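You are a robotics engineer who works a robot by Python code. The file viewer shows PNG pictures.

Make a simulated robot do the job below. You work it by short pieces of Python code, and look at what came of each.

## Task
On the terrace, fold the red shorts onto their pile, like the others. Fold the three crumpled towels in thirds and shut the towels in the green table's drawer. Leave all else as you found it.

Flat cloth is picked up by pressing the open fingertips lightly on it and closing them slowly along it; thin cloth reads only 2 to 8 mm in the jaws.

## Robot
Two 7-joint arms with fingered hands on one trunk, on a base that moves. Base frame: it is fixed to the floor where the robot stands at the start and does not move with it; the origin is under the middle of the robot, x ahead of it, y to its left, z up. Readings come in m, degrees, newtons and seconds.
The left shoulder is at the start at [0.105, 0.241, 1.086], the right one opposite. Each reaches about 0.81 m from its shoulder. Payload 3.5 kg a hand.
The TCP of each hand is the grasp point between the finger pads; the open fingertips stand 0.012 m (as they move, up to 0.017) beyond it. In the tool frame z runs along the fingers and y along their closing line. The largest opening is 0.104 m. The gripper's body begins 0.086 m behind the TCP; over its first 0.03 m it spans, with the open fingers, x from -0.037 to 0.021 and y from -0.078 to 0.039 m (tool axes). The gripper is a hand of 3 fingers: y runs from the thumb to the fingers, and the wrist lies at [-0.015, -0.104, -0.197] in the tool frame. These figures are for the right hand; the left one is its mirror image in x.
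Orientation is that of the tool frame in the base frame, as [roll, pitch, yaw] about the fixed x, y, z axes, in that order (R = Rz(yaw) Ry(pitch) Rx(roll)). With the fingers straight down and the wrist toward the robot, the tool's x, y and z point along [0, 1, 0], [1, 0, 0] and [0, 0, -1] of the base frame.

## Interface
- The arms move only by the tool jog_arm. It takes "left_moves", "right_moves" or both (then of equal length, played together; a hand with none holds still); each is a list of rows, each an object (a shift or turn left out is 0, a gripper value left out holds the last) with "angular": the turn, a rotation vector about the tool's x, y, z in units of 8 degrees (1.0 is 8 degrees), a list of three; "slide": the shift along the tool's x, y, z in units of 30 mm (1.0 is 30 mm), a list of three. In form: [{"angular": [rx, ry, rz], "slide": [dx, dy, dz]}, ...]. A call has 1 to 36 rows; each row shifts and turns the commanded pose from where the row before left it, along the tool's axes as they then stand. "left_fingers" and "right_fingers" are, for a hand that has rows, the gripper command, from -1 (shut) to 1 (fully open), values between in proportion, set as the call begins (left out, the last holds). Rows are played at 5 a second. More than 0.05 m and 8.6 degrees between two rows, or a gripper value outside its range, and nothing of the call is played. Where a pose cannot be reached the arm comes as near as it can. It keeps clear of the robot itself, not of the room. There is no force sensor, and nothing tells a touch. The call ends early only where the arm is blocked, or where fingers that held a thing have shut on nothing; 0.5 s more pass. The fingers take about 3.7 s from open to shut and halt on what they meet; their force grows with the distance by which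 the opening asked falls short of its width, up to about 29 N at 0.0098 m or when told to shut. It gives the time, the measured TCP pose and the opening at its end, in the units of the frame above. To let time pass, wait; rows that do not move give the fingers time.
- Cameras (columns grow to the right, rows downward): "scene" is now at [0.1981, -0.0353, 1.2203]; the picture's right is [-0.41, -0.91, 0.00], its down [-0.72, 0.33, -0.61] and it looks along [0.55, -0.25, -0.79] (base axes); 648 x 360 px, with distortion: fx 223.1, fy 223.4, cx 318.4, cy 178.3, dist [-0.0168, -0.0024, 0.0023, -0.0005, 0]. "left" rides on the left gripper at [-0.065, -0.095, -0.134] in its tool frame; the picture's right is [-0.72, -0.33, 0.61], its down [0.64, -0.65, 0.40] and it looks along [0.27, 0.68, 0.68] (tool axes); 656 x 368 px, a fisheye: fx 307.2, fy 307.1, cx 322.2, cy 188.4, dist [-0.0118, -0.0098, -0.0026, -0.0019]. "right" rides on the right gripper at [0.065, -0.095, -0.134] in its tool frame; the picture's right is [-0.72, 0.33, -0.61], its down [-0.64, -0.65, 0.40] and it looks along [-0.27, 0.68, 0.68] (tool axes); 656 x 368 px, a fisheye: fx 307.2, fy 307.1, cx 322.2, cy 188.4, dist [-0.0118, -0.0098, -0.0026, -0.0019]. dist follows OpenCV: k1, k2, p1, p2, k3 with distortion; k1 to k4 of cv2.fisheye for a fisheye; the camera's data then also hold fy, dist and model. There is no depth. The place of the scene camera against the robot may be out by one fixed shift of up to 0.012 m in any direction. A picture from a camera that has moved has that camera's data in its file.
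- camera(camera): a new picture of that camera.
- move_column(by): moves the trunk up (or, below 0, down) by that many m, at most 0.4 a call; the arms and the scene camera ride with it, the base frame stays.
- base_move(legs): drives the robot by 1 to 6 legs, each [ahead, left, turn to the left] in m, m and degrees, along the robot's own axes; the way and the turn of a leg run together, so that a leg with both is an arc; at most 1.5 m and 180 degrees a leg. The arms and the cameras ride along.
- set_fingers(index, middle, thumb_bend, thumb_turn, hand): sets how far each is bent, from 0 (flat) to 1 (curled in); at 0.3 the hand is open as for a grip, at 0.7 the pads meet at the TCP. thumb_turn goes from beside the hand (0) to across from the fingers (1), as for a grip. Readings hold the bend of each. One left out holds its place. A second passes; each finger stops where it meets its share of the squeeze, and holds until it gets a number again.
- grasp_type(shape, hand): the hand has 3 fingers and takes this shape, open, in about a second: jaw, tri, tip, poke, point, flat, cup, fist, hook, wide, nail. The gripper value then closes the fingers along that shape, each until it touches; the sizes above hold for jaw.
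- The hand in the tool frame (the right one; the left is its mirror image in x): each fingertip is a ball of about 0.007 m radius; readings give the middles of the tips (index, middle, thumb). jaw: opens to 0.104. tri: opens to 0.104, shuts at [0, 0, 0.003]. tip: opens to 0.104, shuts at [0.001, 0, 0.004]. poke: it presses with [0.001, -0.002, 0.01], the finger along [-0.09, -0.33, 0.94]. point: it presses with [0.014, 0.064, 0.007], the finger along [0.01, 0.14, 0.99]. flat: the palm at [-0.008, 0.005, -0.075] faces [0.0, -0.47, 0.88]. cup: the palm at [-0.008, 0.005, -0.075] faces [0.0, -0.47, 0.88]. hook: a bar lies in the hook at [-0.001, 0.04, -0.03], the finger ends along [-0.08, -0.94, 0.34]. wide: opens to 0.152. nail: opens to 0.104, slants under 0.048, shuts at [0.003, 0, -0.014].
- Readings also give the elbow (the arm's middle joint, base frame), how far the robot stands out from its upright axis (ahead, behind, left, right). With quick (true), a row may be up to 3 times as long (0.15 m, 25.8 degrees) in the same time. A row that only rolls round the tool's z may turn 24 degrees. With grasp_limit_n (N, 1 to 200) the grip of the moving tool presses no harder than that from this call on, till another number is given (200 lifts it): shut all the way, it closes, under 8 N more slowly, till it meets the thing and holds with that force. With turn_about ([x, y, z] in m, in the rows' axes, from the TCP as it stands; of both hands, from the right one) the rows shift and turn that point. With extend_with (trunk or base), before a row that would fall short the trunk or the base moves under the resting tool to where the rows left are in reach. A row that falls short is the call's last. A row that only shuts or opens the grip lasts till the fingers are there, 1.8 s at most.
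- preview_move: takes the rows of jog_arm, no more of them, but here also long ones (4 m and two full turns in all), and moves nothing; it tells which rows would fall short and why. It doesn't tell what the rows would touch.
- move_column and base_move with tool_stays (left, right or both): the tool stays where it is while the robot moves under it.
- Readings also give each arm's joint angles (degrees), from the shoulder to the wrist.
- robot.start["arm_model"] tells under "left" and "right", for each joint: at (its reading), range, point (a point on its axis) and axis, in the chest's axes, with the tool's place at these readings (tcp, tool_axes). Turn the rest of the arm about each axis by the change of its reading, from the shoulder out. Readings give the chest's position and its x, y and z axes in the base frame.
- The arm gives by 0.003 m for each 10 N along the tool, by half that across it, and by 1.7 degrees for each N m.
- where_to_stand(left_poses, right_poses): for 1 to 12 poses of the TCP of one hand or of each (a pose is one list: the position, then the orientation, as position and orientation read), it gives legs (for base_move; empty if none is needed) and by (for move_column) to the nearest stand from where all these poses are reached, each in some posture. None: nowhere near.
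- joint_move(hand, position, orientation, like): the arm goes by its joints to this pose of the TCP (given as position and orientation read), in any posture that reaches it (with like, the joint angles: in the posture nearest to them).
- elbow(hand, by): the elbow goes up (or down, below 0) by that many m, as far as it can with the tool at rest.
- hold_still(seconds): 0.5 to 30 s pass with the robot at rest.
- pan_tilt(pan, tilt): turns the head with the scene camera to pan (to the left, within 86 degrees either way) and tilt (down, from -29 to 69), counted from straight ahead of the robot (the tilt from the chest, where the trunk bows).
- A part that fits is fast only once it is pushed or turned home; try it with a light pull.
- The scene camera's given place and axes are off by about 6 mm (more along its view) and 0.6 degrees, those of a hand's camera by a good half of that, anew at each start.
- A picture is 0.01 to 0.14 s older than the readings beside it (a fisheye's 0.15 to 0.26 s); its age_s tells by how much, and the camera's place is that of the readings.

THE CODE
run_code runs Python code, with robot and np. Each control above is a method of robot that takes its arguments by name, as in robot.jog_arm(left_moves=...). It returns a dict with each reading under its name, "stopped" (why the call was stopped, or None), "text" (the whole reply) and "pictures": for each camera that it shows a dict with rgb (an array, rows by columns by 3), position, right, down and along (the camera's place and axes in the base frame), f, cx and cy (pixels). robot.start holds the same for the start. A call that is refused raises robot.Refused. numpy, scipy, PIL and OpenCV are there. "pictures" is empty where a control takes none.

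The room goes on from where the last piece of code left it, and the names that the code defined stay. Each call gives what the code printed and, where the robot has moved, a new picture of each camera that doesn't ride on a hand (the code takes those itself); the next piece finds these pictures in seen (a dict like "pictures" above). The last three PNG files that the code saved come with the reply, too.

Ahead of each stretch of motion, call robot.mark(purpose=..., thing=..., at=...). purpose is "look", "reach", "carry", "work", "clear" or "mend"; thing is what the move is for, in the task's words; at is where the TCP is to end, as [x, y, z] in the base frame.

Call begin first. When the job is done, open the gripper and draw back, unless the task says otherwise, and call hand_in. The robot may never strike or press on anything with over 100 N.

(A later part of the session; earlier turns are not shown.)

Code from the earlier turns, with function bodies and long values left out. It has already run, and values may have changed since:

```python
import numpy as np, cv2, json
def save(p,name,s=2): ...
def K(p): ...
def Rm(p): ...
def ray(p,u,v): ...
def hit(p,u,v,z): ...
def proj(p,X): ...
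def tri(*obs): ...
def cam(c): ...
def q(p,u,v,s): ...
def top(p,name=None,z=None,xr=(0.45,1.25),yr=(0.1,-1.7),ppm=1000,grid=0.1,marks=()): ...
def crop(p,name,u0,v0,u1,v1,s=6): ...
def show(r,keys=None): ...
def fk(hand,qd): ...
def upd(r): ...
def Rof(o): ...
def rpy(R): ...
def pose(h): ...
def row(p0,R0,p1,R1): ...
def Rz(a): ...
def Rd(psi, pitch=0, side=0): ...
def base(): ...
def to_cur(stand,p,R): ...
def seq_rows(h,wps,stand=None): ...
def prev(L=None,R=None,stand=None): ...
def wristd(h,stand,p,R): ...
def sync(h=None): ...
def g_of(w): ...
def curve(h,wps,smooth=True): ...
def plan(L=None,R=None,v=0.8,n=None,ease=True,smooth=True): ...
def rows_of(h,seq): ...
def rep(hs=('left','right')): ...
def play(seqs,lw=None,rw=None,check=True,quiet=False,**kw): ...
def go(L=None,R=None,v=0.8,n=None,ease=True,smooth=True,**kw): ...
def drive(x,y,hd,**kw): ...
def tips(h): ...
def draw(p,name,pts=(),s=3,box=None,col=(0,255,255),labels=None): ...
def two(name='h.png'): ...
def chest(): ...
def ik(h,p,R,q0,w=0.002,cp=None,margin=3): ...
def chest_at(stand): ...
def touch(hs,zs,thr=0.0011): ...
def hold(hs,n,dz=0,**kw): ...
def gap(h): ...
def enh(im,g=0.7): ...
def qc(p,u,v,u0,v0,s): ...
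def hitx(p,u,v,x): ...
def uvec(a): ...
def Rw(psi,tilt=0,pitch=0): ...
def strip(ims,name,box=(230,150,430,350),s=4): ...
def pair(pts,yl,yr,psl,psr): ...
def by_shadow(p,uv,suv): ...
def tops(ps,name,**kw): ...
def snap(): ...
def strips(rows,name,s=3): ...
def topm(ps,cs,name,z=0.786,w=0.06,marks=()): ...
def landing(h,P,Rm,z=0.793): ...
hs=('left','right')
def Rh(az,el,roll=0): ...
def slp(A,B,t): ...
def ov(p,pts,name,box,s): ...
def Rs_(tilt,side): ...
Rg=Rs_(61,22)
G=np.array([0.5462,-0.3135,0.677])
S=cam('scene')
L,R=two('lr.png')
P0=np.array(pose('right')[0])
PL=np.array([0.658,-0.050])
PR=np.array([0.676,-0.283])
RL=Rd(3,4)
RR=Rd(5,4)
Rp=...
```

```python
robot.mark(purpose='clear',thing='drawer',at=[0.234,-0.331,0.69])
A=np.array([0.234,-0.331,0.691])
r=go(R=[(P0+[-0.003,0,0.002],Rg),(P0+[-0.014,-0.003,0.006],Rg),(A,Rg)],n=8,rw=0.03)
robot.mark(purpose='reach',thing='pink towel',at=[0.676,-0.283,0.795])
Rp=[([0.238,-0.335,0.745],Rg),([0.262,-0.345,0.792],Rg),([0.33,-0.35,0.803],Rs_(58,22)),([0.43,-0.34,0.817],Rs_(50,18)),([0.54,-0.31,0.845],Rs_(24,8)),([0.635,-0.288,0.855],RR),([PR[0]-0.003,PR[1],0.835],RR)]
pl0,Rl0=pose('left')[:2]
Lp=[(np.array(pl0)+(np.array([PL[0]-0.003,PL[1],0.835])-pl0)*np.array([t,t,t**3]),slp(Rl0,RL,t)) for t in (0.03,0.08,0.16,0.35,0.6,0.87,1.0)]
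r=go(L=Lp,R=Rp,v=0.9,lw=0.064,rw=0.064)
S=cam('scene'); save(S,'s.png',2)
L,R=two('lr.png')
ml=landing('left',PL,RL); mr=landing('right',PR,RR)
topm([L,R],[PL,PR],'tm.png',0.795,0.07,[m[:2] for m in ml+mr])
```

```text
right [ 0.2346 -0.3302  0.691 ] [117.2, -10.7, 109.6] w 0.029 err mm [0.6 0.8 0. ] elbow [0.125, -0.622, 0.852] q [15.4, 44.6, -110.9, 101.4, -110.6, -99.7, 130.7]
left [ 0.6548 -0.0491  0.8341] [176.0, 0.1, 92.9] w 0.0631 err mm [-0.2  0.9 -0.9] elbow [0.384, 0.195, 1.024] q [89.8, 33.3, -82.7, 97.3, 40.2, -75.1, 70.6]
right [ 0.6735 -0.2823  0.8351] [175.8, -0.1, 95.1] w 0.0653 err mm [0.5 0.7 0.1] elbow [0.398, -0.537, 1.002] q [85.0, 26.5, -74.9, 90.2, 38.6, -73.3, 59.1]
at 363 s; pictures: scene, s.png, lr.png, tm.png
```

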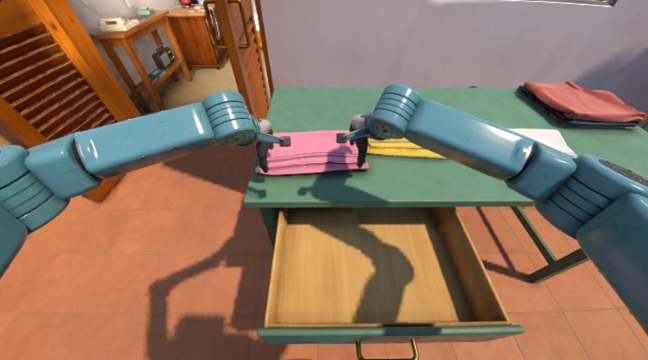

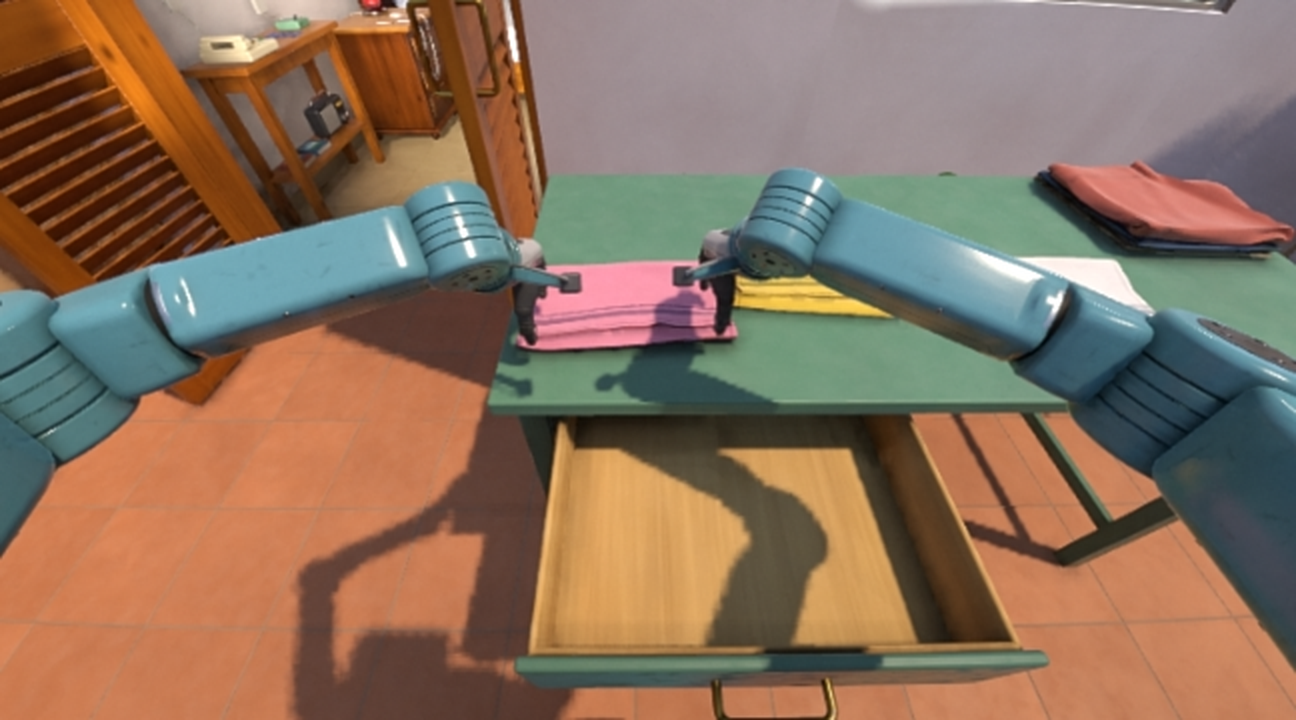

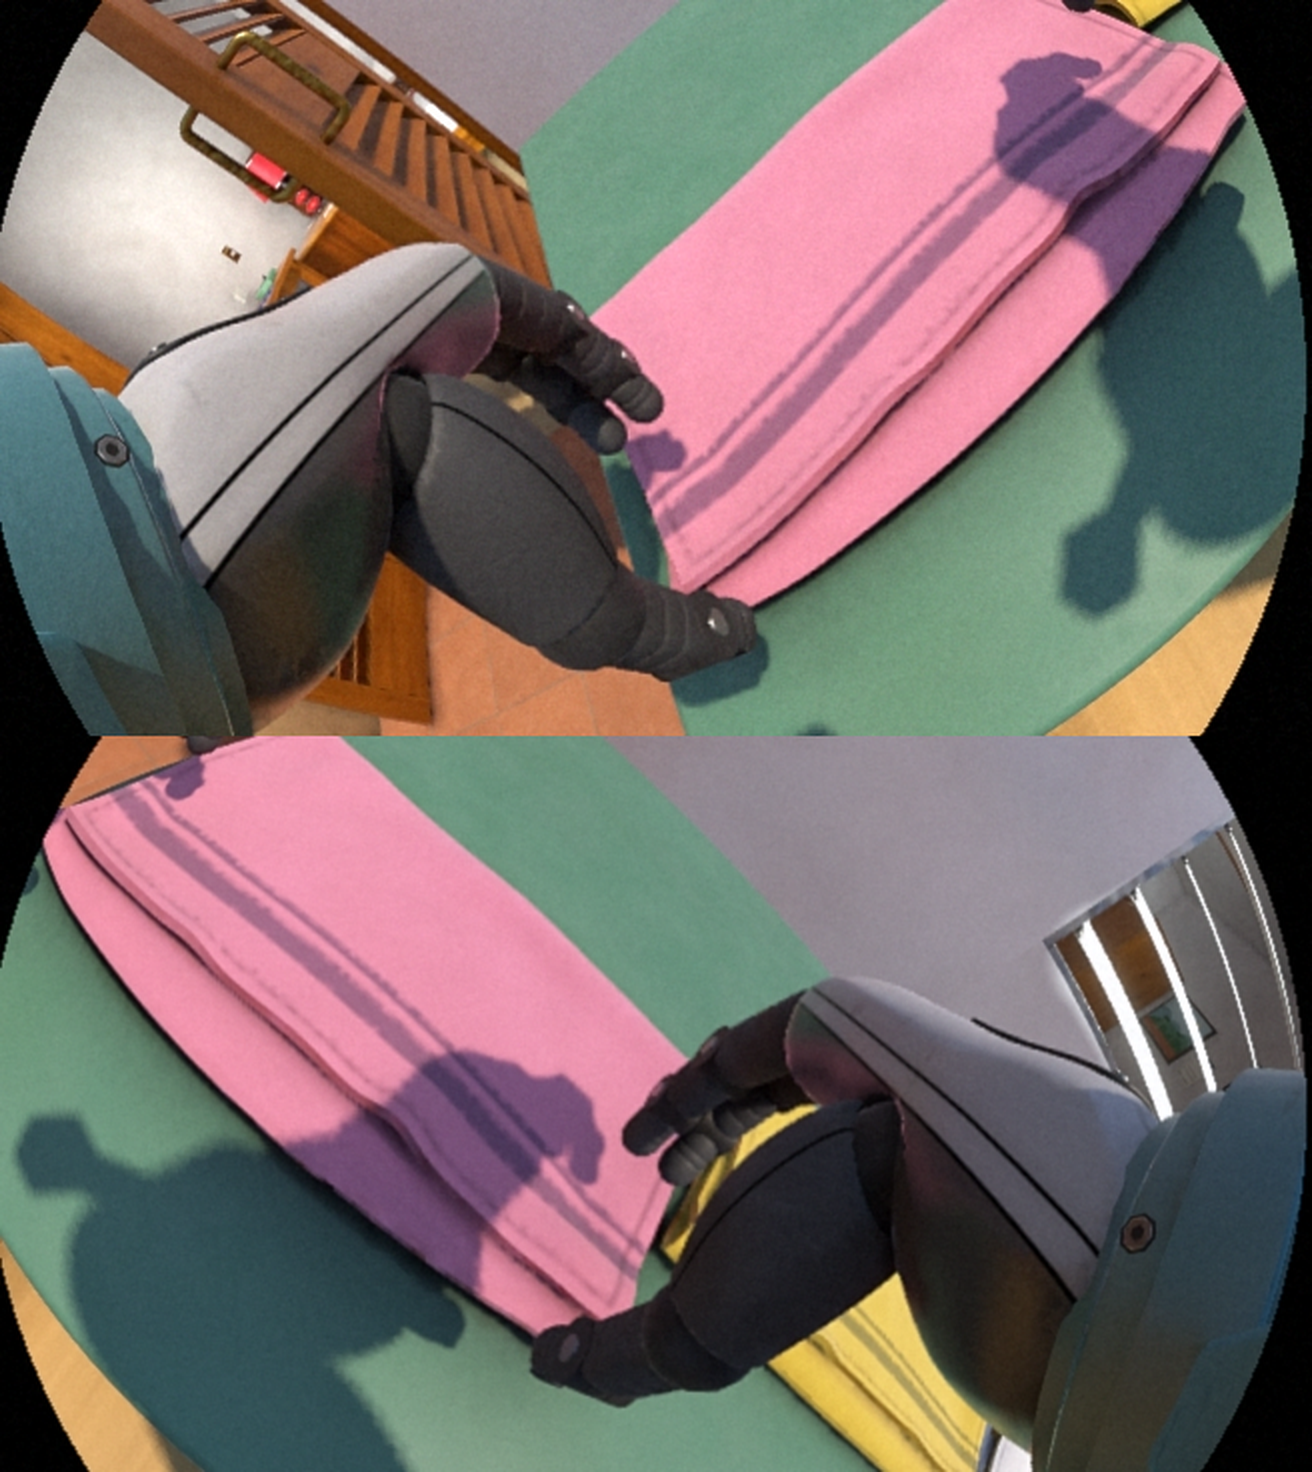

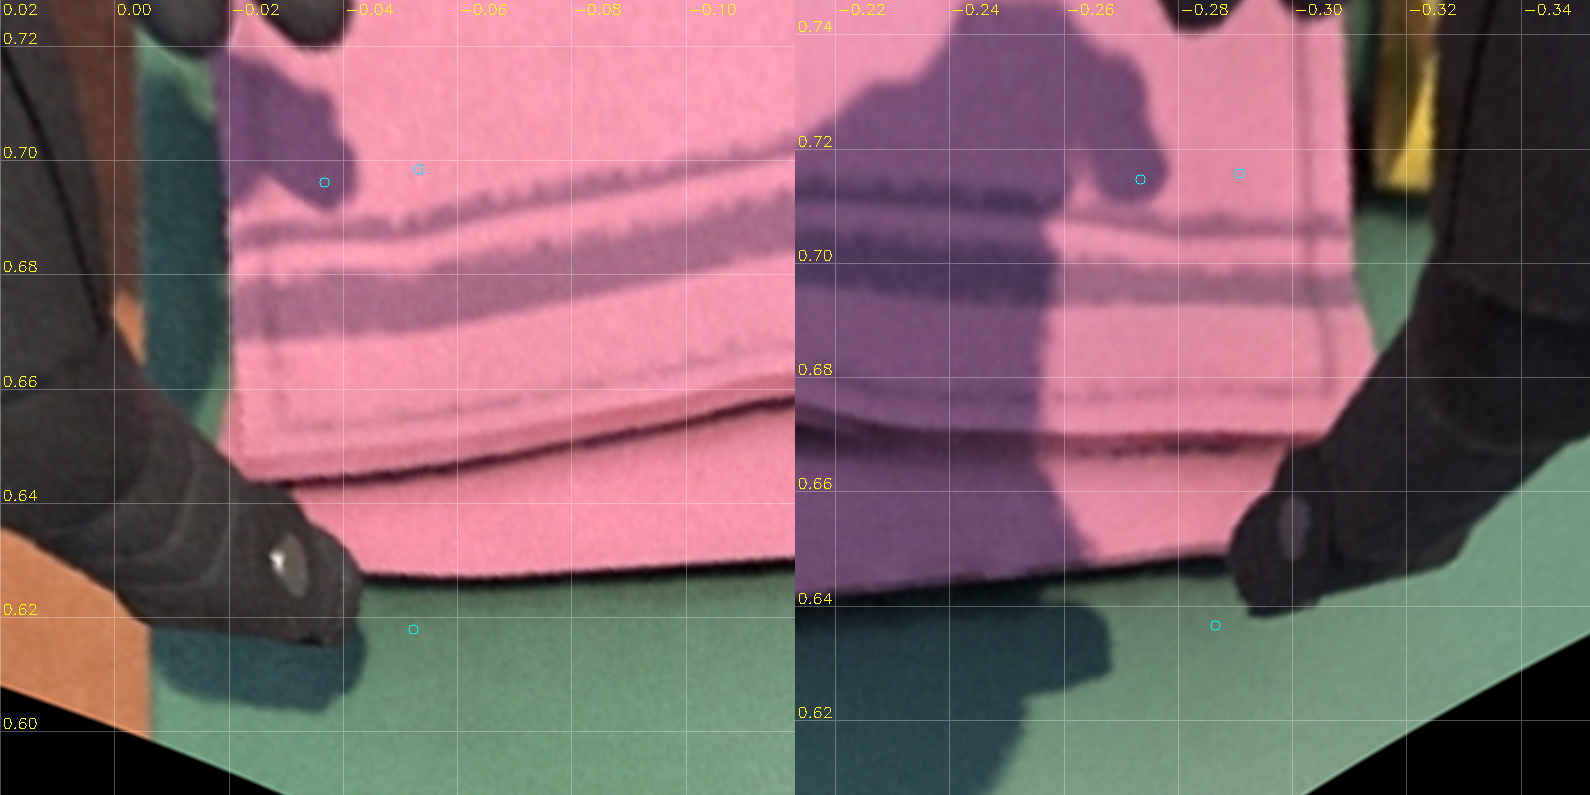

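```python
PL=np.array([0.6545,-0.050]); PR=np.array([0.676,-0.282])
r=go(L=[([PL[0],PL[1],0.815],RL),([PL[0],PL[1],0.7948],RL)],R=[([PR[0],PR[1],0.815],RR),([PR[0],PR[1],0.7948],RR)],v=0.4)
r=hold(hs,6,dz=-0.001,lw=0.032,rw=0.032)
L,R=two('lr.png')
print([gap(h) for h in hs])
```

```text
left [ 0.6549 -0.0489  0.7973] [175.6, 0.1, 92.9] w 0.0631 err mm [0.4 1.1 2.5] elbow [0.381, 0.193, 1.009] q [86.7, 32.8, -85.4, 95.5, 36.0, -71.2, 73.0]
right [ 0.6771 -0.2816  0.7971] [175.5, -0.1, 95.0] w 0.0647 err mm [1.1 0.4 2.3] elbow [0.393, -0.532, 0.983] q [81.3, 25.5, -76.1, 87.0, 34.7, -69.0, 59.8]
left [ 0.656  -0.0492  0.7977] [175.4, 0.1, 92.9] w 0.0218 err mm [1.5 0.8 3.9] elbow [0.382, 0.192, 1.009] q [86.7, 32.7, -85.3, 95.3, 35.9, -71.0, 72.9]
right [ 0.6773 -0.2808  0.7978] [175.5, -0.2, 95.0] w 0.0207 err mm [1.3 1.2 4. ] elbow [0.393, -0.532, 0.983] q [81.3, 25.4, -76.0, 86.9, 34.8, -69.0, 59.8]
[0.0306, 0.0301]
at 366 s; pictures: scene, lr.png
```

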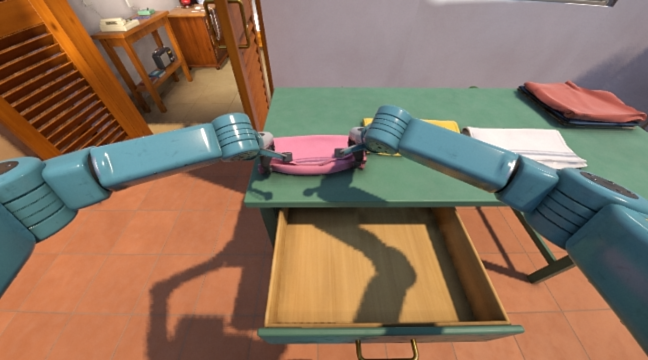

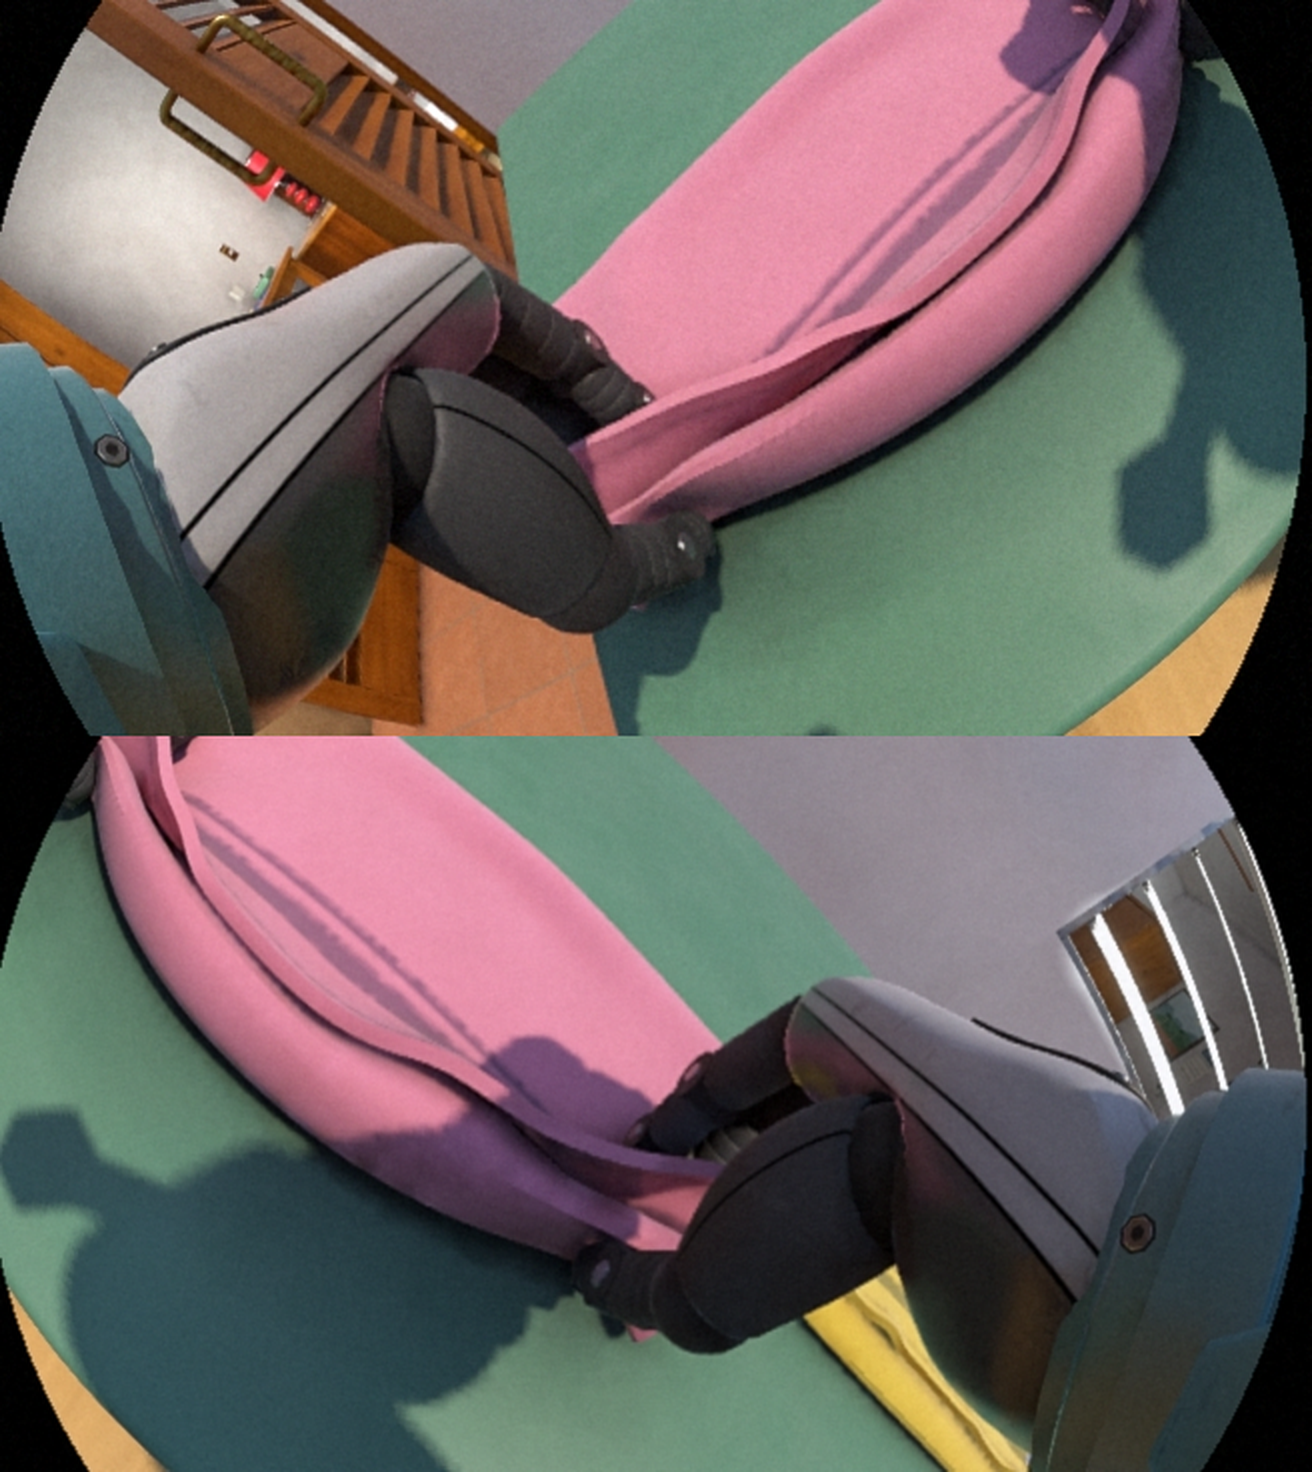

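```python
r=hold(hs,4,dz=0.001,lw=0,rw=0)
L,R=two('lr.png')
print([gap(h) for h in hs])
```

```text
left [ 0.6553 -0.0504  0.7986] [175.5, 0.2, 92.8] w 0.013 err mm [ 0.8 -0.4  3.8] elbow [0.382, 0.192, 1.009] q [86.8, 32.7, -85.2, 95.4, 36.1, -71.1, 72.9]
right [ 0.6776 -0.2818  0.7995] [175.5, -0.2, 94.9] w 0.0097 err mm [1.6 0.2 4.7] elbow [0.394, -0.532, 0.984] q [81.4, 25.5, -75.9, 87.0, 34.9, -69.3, 59.8]
[0.0221, 0.0178]
at 368 s; pictures: scene, lr.png
```

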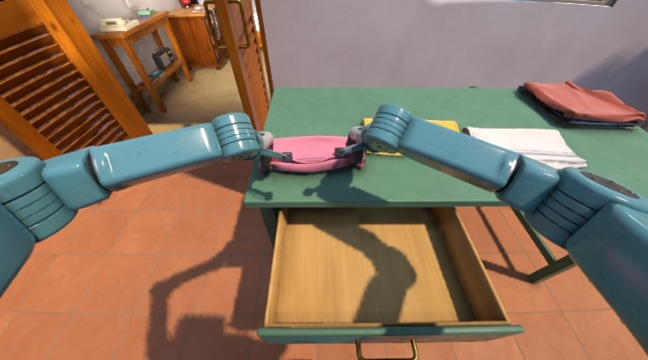

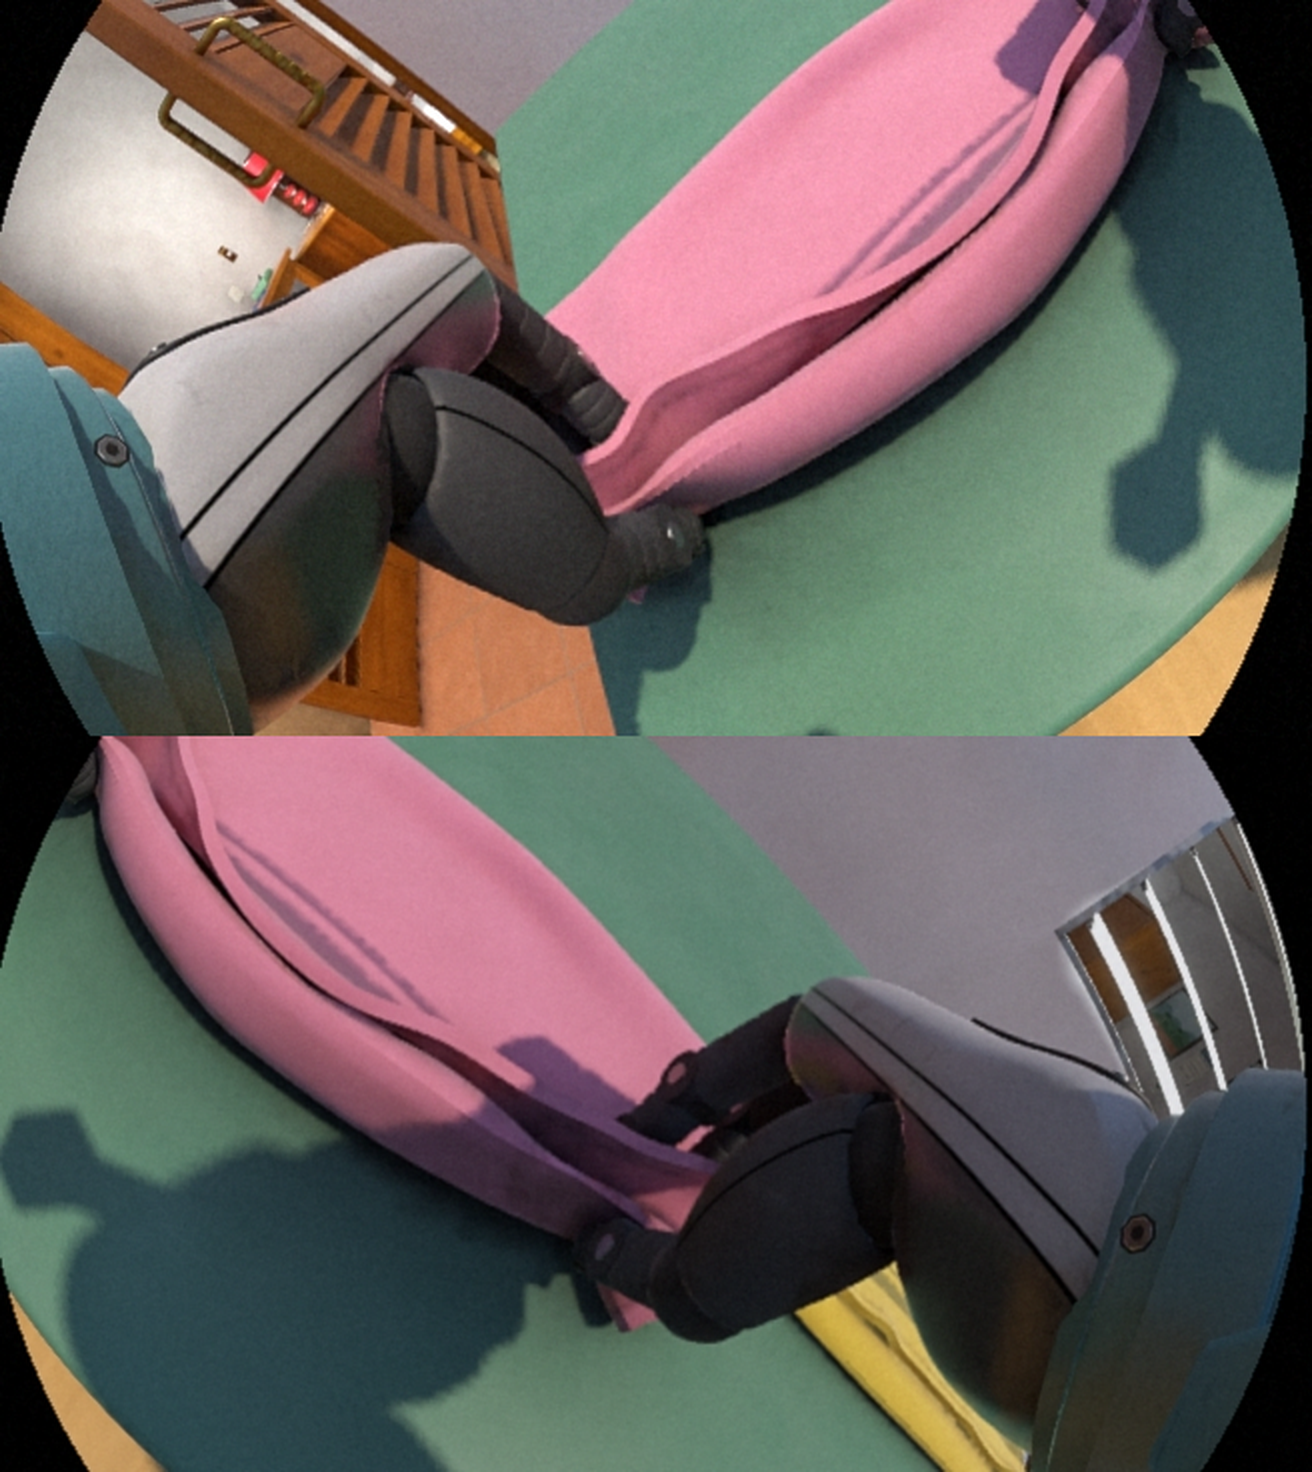

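```python
robot.mark(purpose='carry',thing='pink towel',at=[0.385,-0.20,0.66])
Lp=[([0.648,-0.05,0.825],Rw(2,8)),([0.612,-0.049,0.89],Rw(1,16)),([0.58,-0.048,0.935],Rw(0,20))]
Rp=[([0.667,-0.282,0.825],Rw(4,8)),([0.62,-0.283,0.89],Rw(2,16)),([0.58,-0.284,0.935],Rw(0,20))]
r=go(L=Lp,R=Rp,v=0.6)
print([gap(h) for h in hs])
S=cam('scene'); save(S,'s0.png',2)
if min(gap(h) for h in hs)>0.009:
    r=drive(0.02,-0.342,0); rep()
S=cam('scene'); save(S,'s.png',2)
L,R=two('lr.png')
```

```text
left [ 0.5799 -0.0473  0.9353] [159.9, 0.1, 90.2] w 0.0073 err mm [-0.1  0.7  0.3] elbow [0.36, 0.24, 1.053] q [95.1, 43.5, -80.4, 129.2, 30.5, -89.3, 81.6]
right [ 0.5808 -0.2833  0.935 ] [160.2, 0.0, 90.1] w 0.0035 err mm [0.8 0.7 0. ] elbow [0.388, -0.569, 1.016] q [87.2, 33.0, -72.2, 125.8, 25.7, -98.1, 77.4]
[0.0202, 0.0163]
base [ 0.0231 -0.3421  0.2   ] None
left [ 0.5824 -0.2047  0.9345] [159.9, 0.0, 89.7] w 0.0059 err mm [0. 0. 0.] elbow [0.363, 0.085, 1.053] q [95.0, 43.6, -80.4, 129.1, 30.5, -89.1, 81.5]
right [ 0.5814 -0.4409  0.9346] [160.2, 0.0, 89.7] w 0.0033 err mm [0. 0. 0.] elbow [0.386, -0.724, 1.016] q [87.2, 32.9, -72.2, 125.7, 25.7, -98.1, 77.4]
at 372 s; pictures: scene, s0.png, s.png, lr.png
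```

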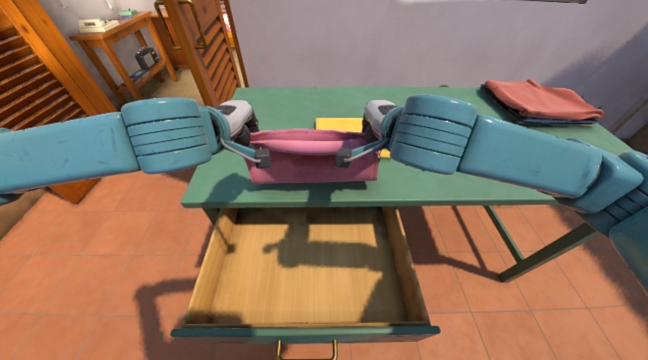

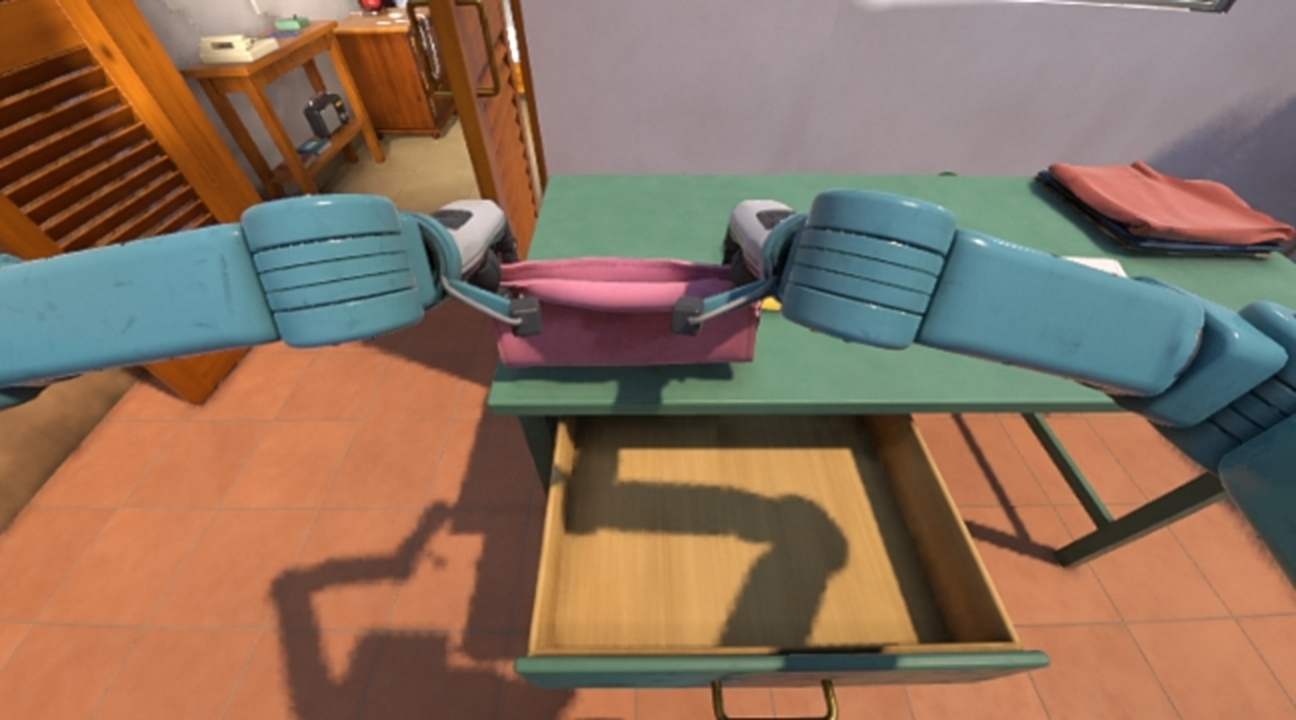

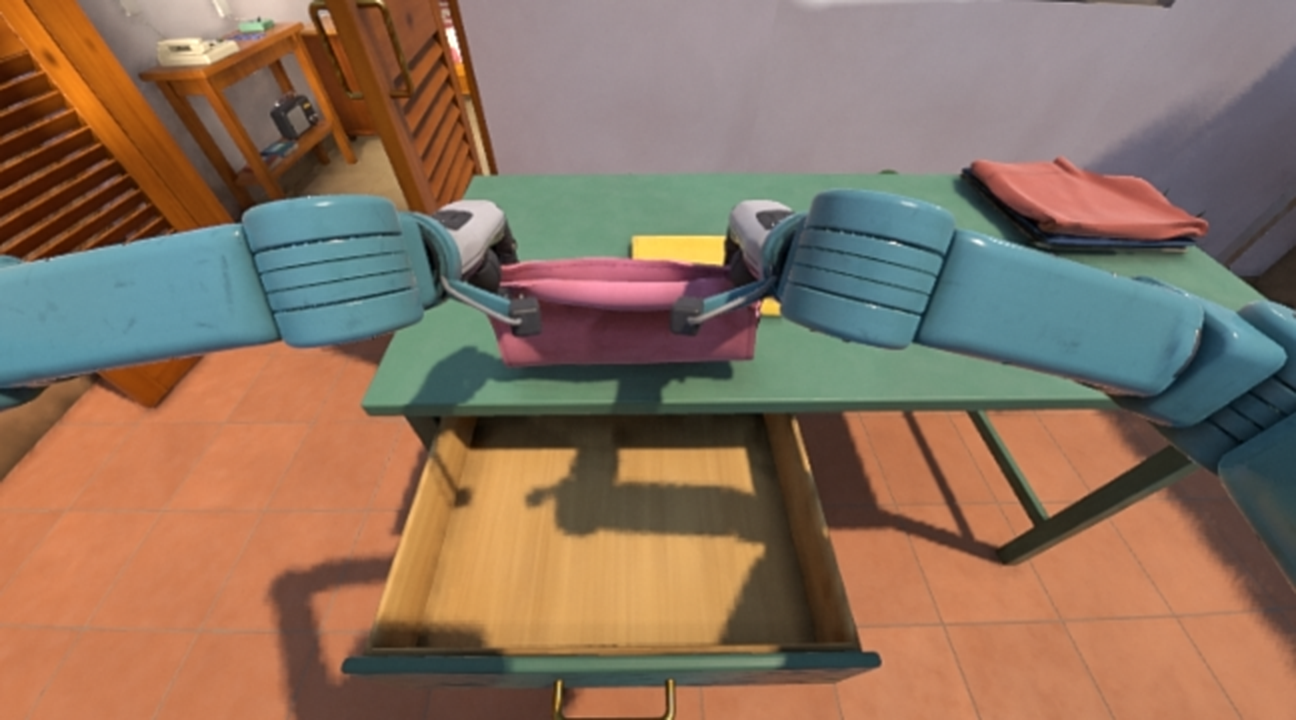

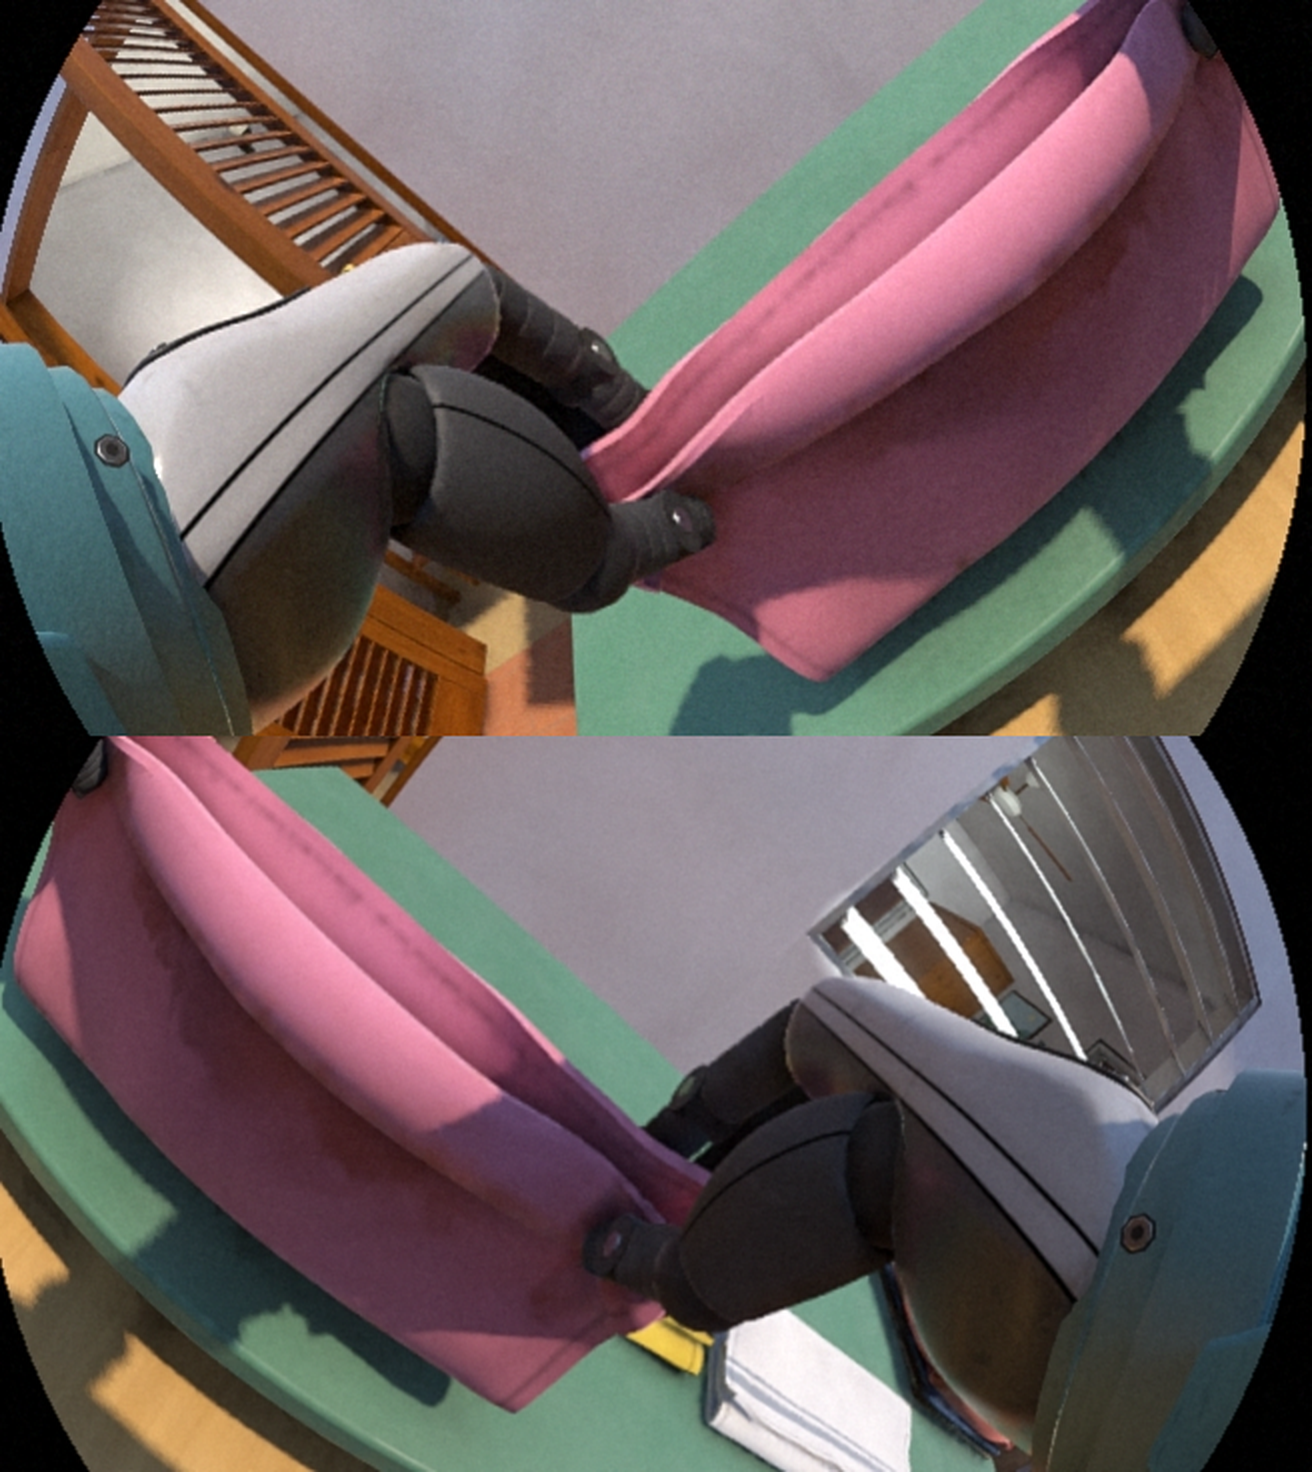

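```python
rep()
p=cam('scene'); save(p,'s.png',2)
L,R=two('h.png')
print(Rw(0,20).round(3)); print(Rw(0,0).round(3)); print(Rd(0,4).round(3))
import inspect
```

```text
left [ 0.5824 -0.2047  0.9345] [159.9, 0.0, 89.7] w 0.0059 err mm [0. 0. 0.] elbow [0.363, 0.085, 1.053] q [95.0, 43.6, -80.4, 129.1, 30.5, -89.1, 81.5]
right [ 0.5814 -0.4409  0.9346] [160.2, 0.0, 89.7] w 0.0033 err mm [0. 0. 0.] elbow [0.386, -0.724, 1.016] q [87.2, 32.9, -72.2, 125.7, 25.7, -98.1, 77.4]
[[ 0.     0.94   0.342]
 [ 1.     0.     0.   ]
 [ 0.     0.342 -0.94 ]]
[[ 0.  1.  0.]
 [ 1.  0.  0.]
 [ 0.  0. -1.]]
[[ 0.     0.998  0.07 ]
 [ 1.     0.     0.   ]
 [ 0.     0.07  -0.998]]
at 372 s; pictures: s.png, h.png
```

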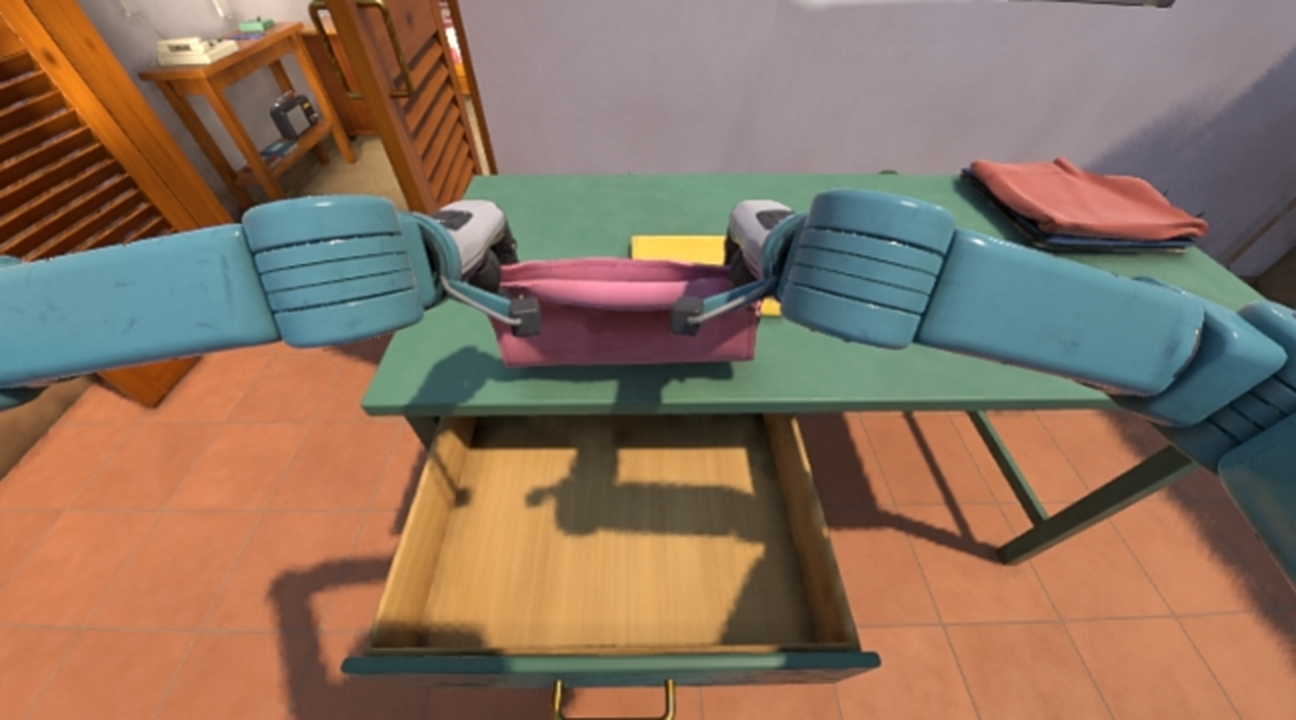

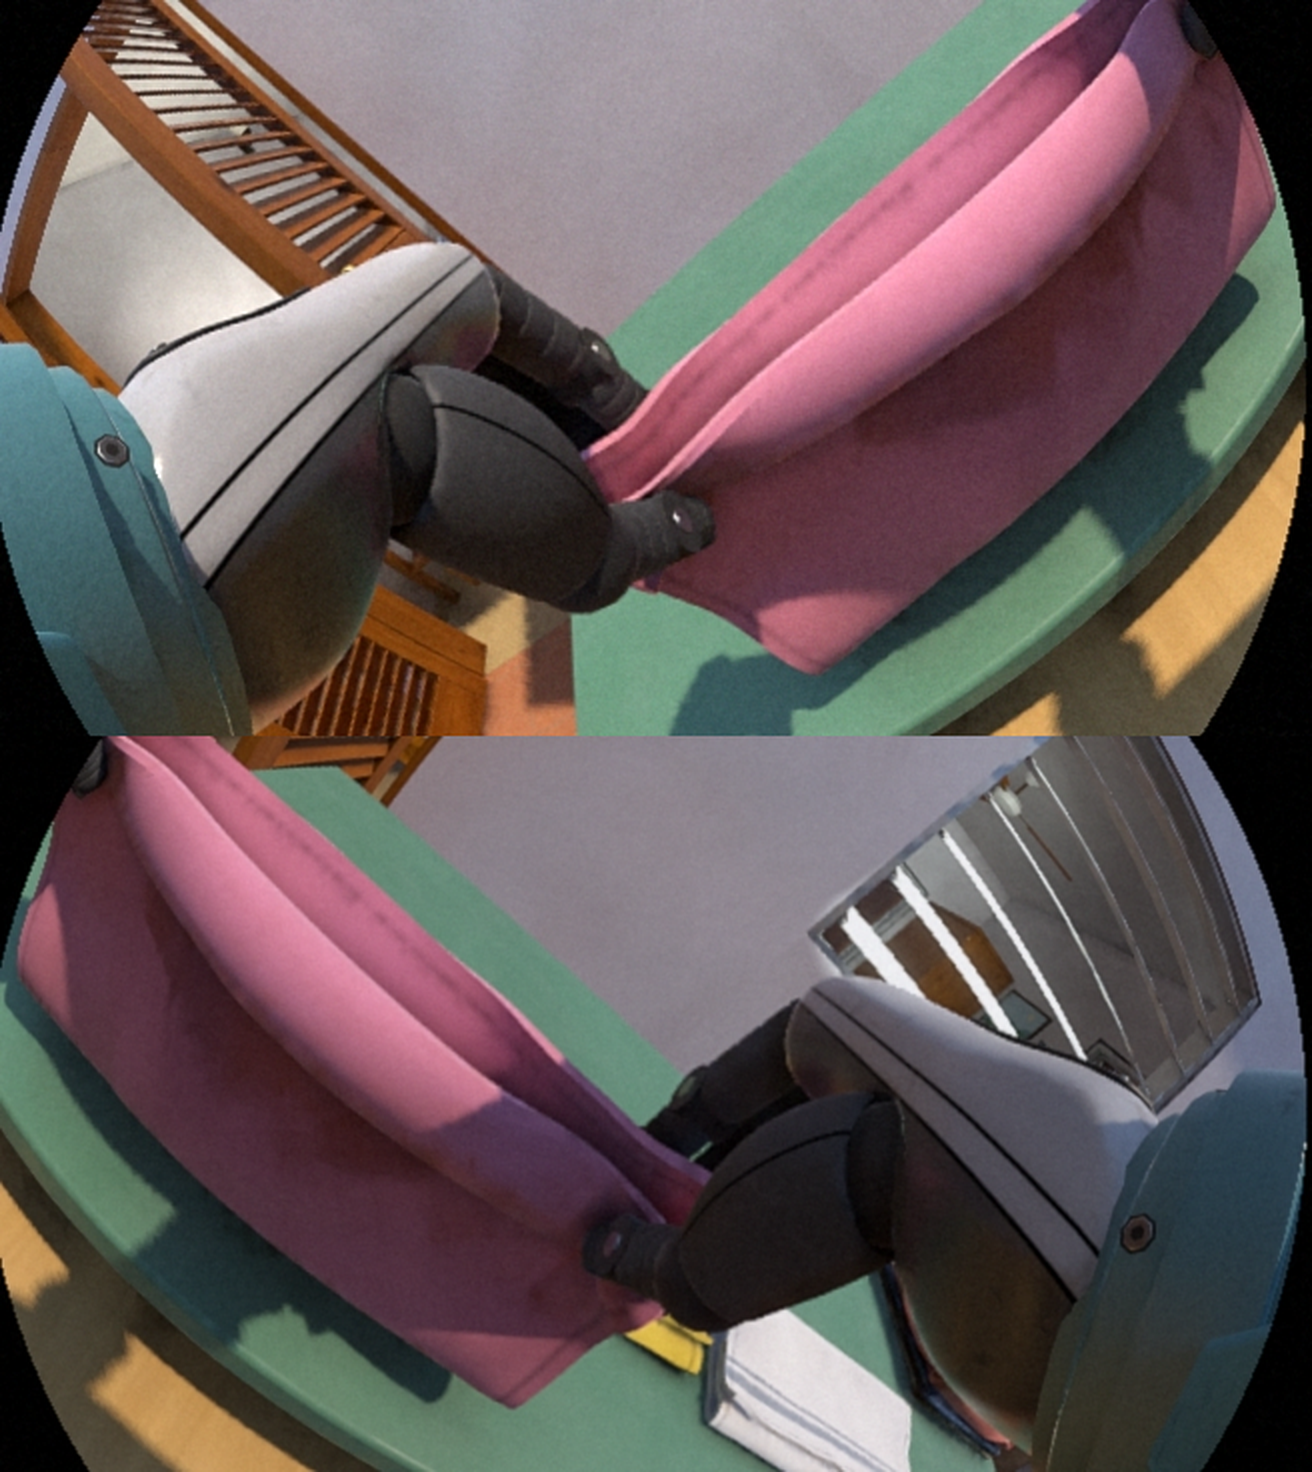

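```python
W1=pair([(0.54,0.933,12),(0.51,0.91,8),(0.50,0.85,12),(0.495,0.785,18)],-0.205,-0.441,0,0)
print(prev(W1['L'],W1['R']))
W2=pair([(0.54,0.933,12),(0.51,0.91,8),(0.50,0.85,12),(0.495,0.785,18),(0.475,0.745,20),(0.44,0.71,16),(0.412,0.68,8),(0.40,0.66,0)],-0.205,-0.441,0,0)
print(prev(W2['L'],W2['R']))
print(base())
```

```text
every row is in reach
every row is in reach
[ 0.0231 -0.3421  0.2   ]
at 372 s; pictures: scene
```

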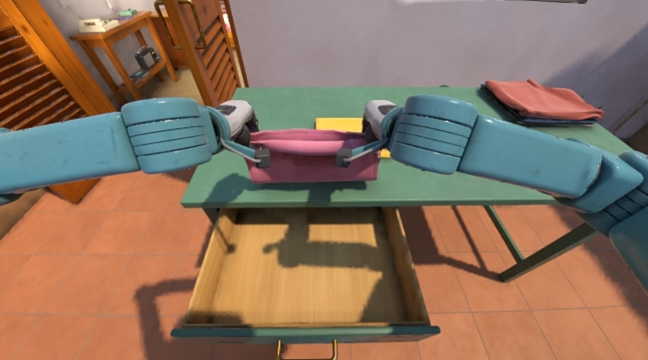

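```python
robot.mark(purpose='carry',thing='pink towel',at=[0.40,-0.323,0.66])
r=go(**W1,v=0.7)
rep()
L,R=two('h.png')
p=cam('scene'); save(p,'s.png',2)
```

```text
left [ 0.4943 -0.2057  0.7849] [162.1, 0.0, 89.9] w 0.0042 err mm [-0.7 -0.7 -0.1] elbow [0.335, 0.088, 0.974] q [76.5, 44.4, -98.0, 136.9, 2.1, -92.0, 95.8]
right [ 0.4943 -0.4409  0.7848] [162.2, 0.1, 90.0] w 0.0022 err mm [-0.7  0.1 -0.2] elbow [0.348, -0.7351, 0.944] q [71.6, 35.3, -92.7, 133.2, 1.4, -97.9, 92.3]
left [ 0.4943 -0.2057  0.7849] [162.1, 0.0, 89.9] w 0.0042 err mm [-0.7 -0.7 -0.1] elbow [0.335, 0.088, 0.974] q [76.5, 44.4, -98.0, 136.9, 2.1, -92.0, 95.8]
right [ 0.4943 -0.4409  0.7848] [162.2, 0.1, 90.0] w 0.0022 err mm [-0.7  0.1 -0.2] elbow [0.348, -0.7351, 0.944] q [71.6, 35.3, -92.7, 133.2, 1.4, -97.9, 92.3]
at 375 s; pictures: scene, h.png, s.png
```

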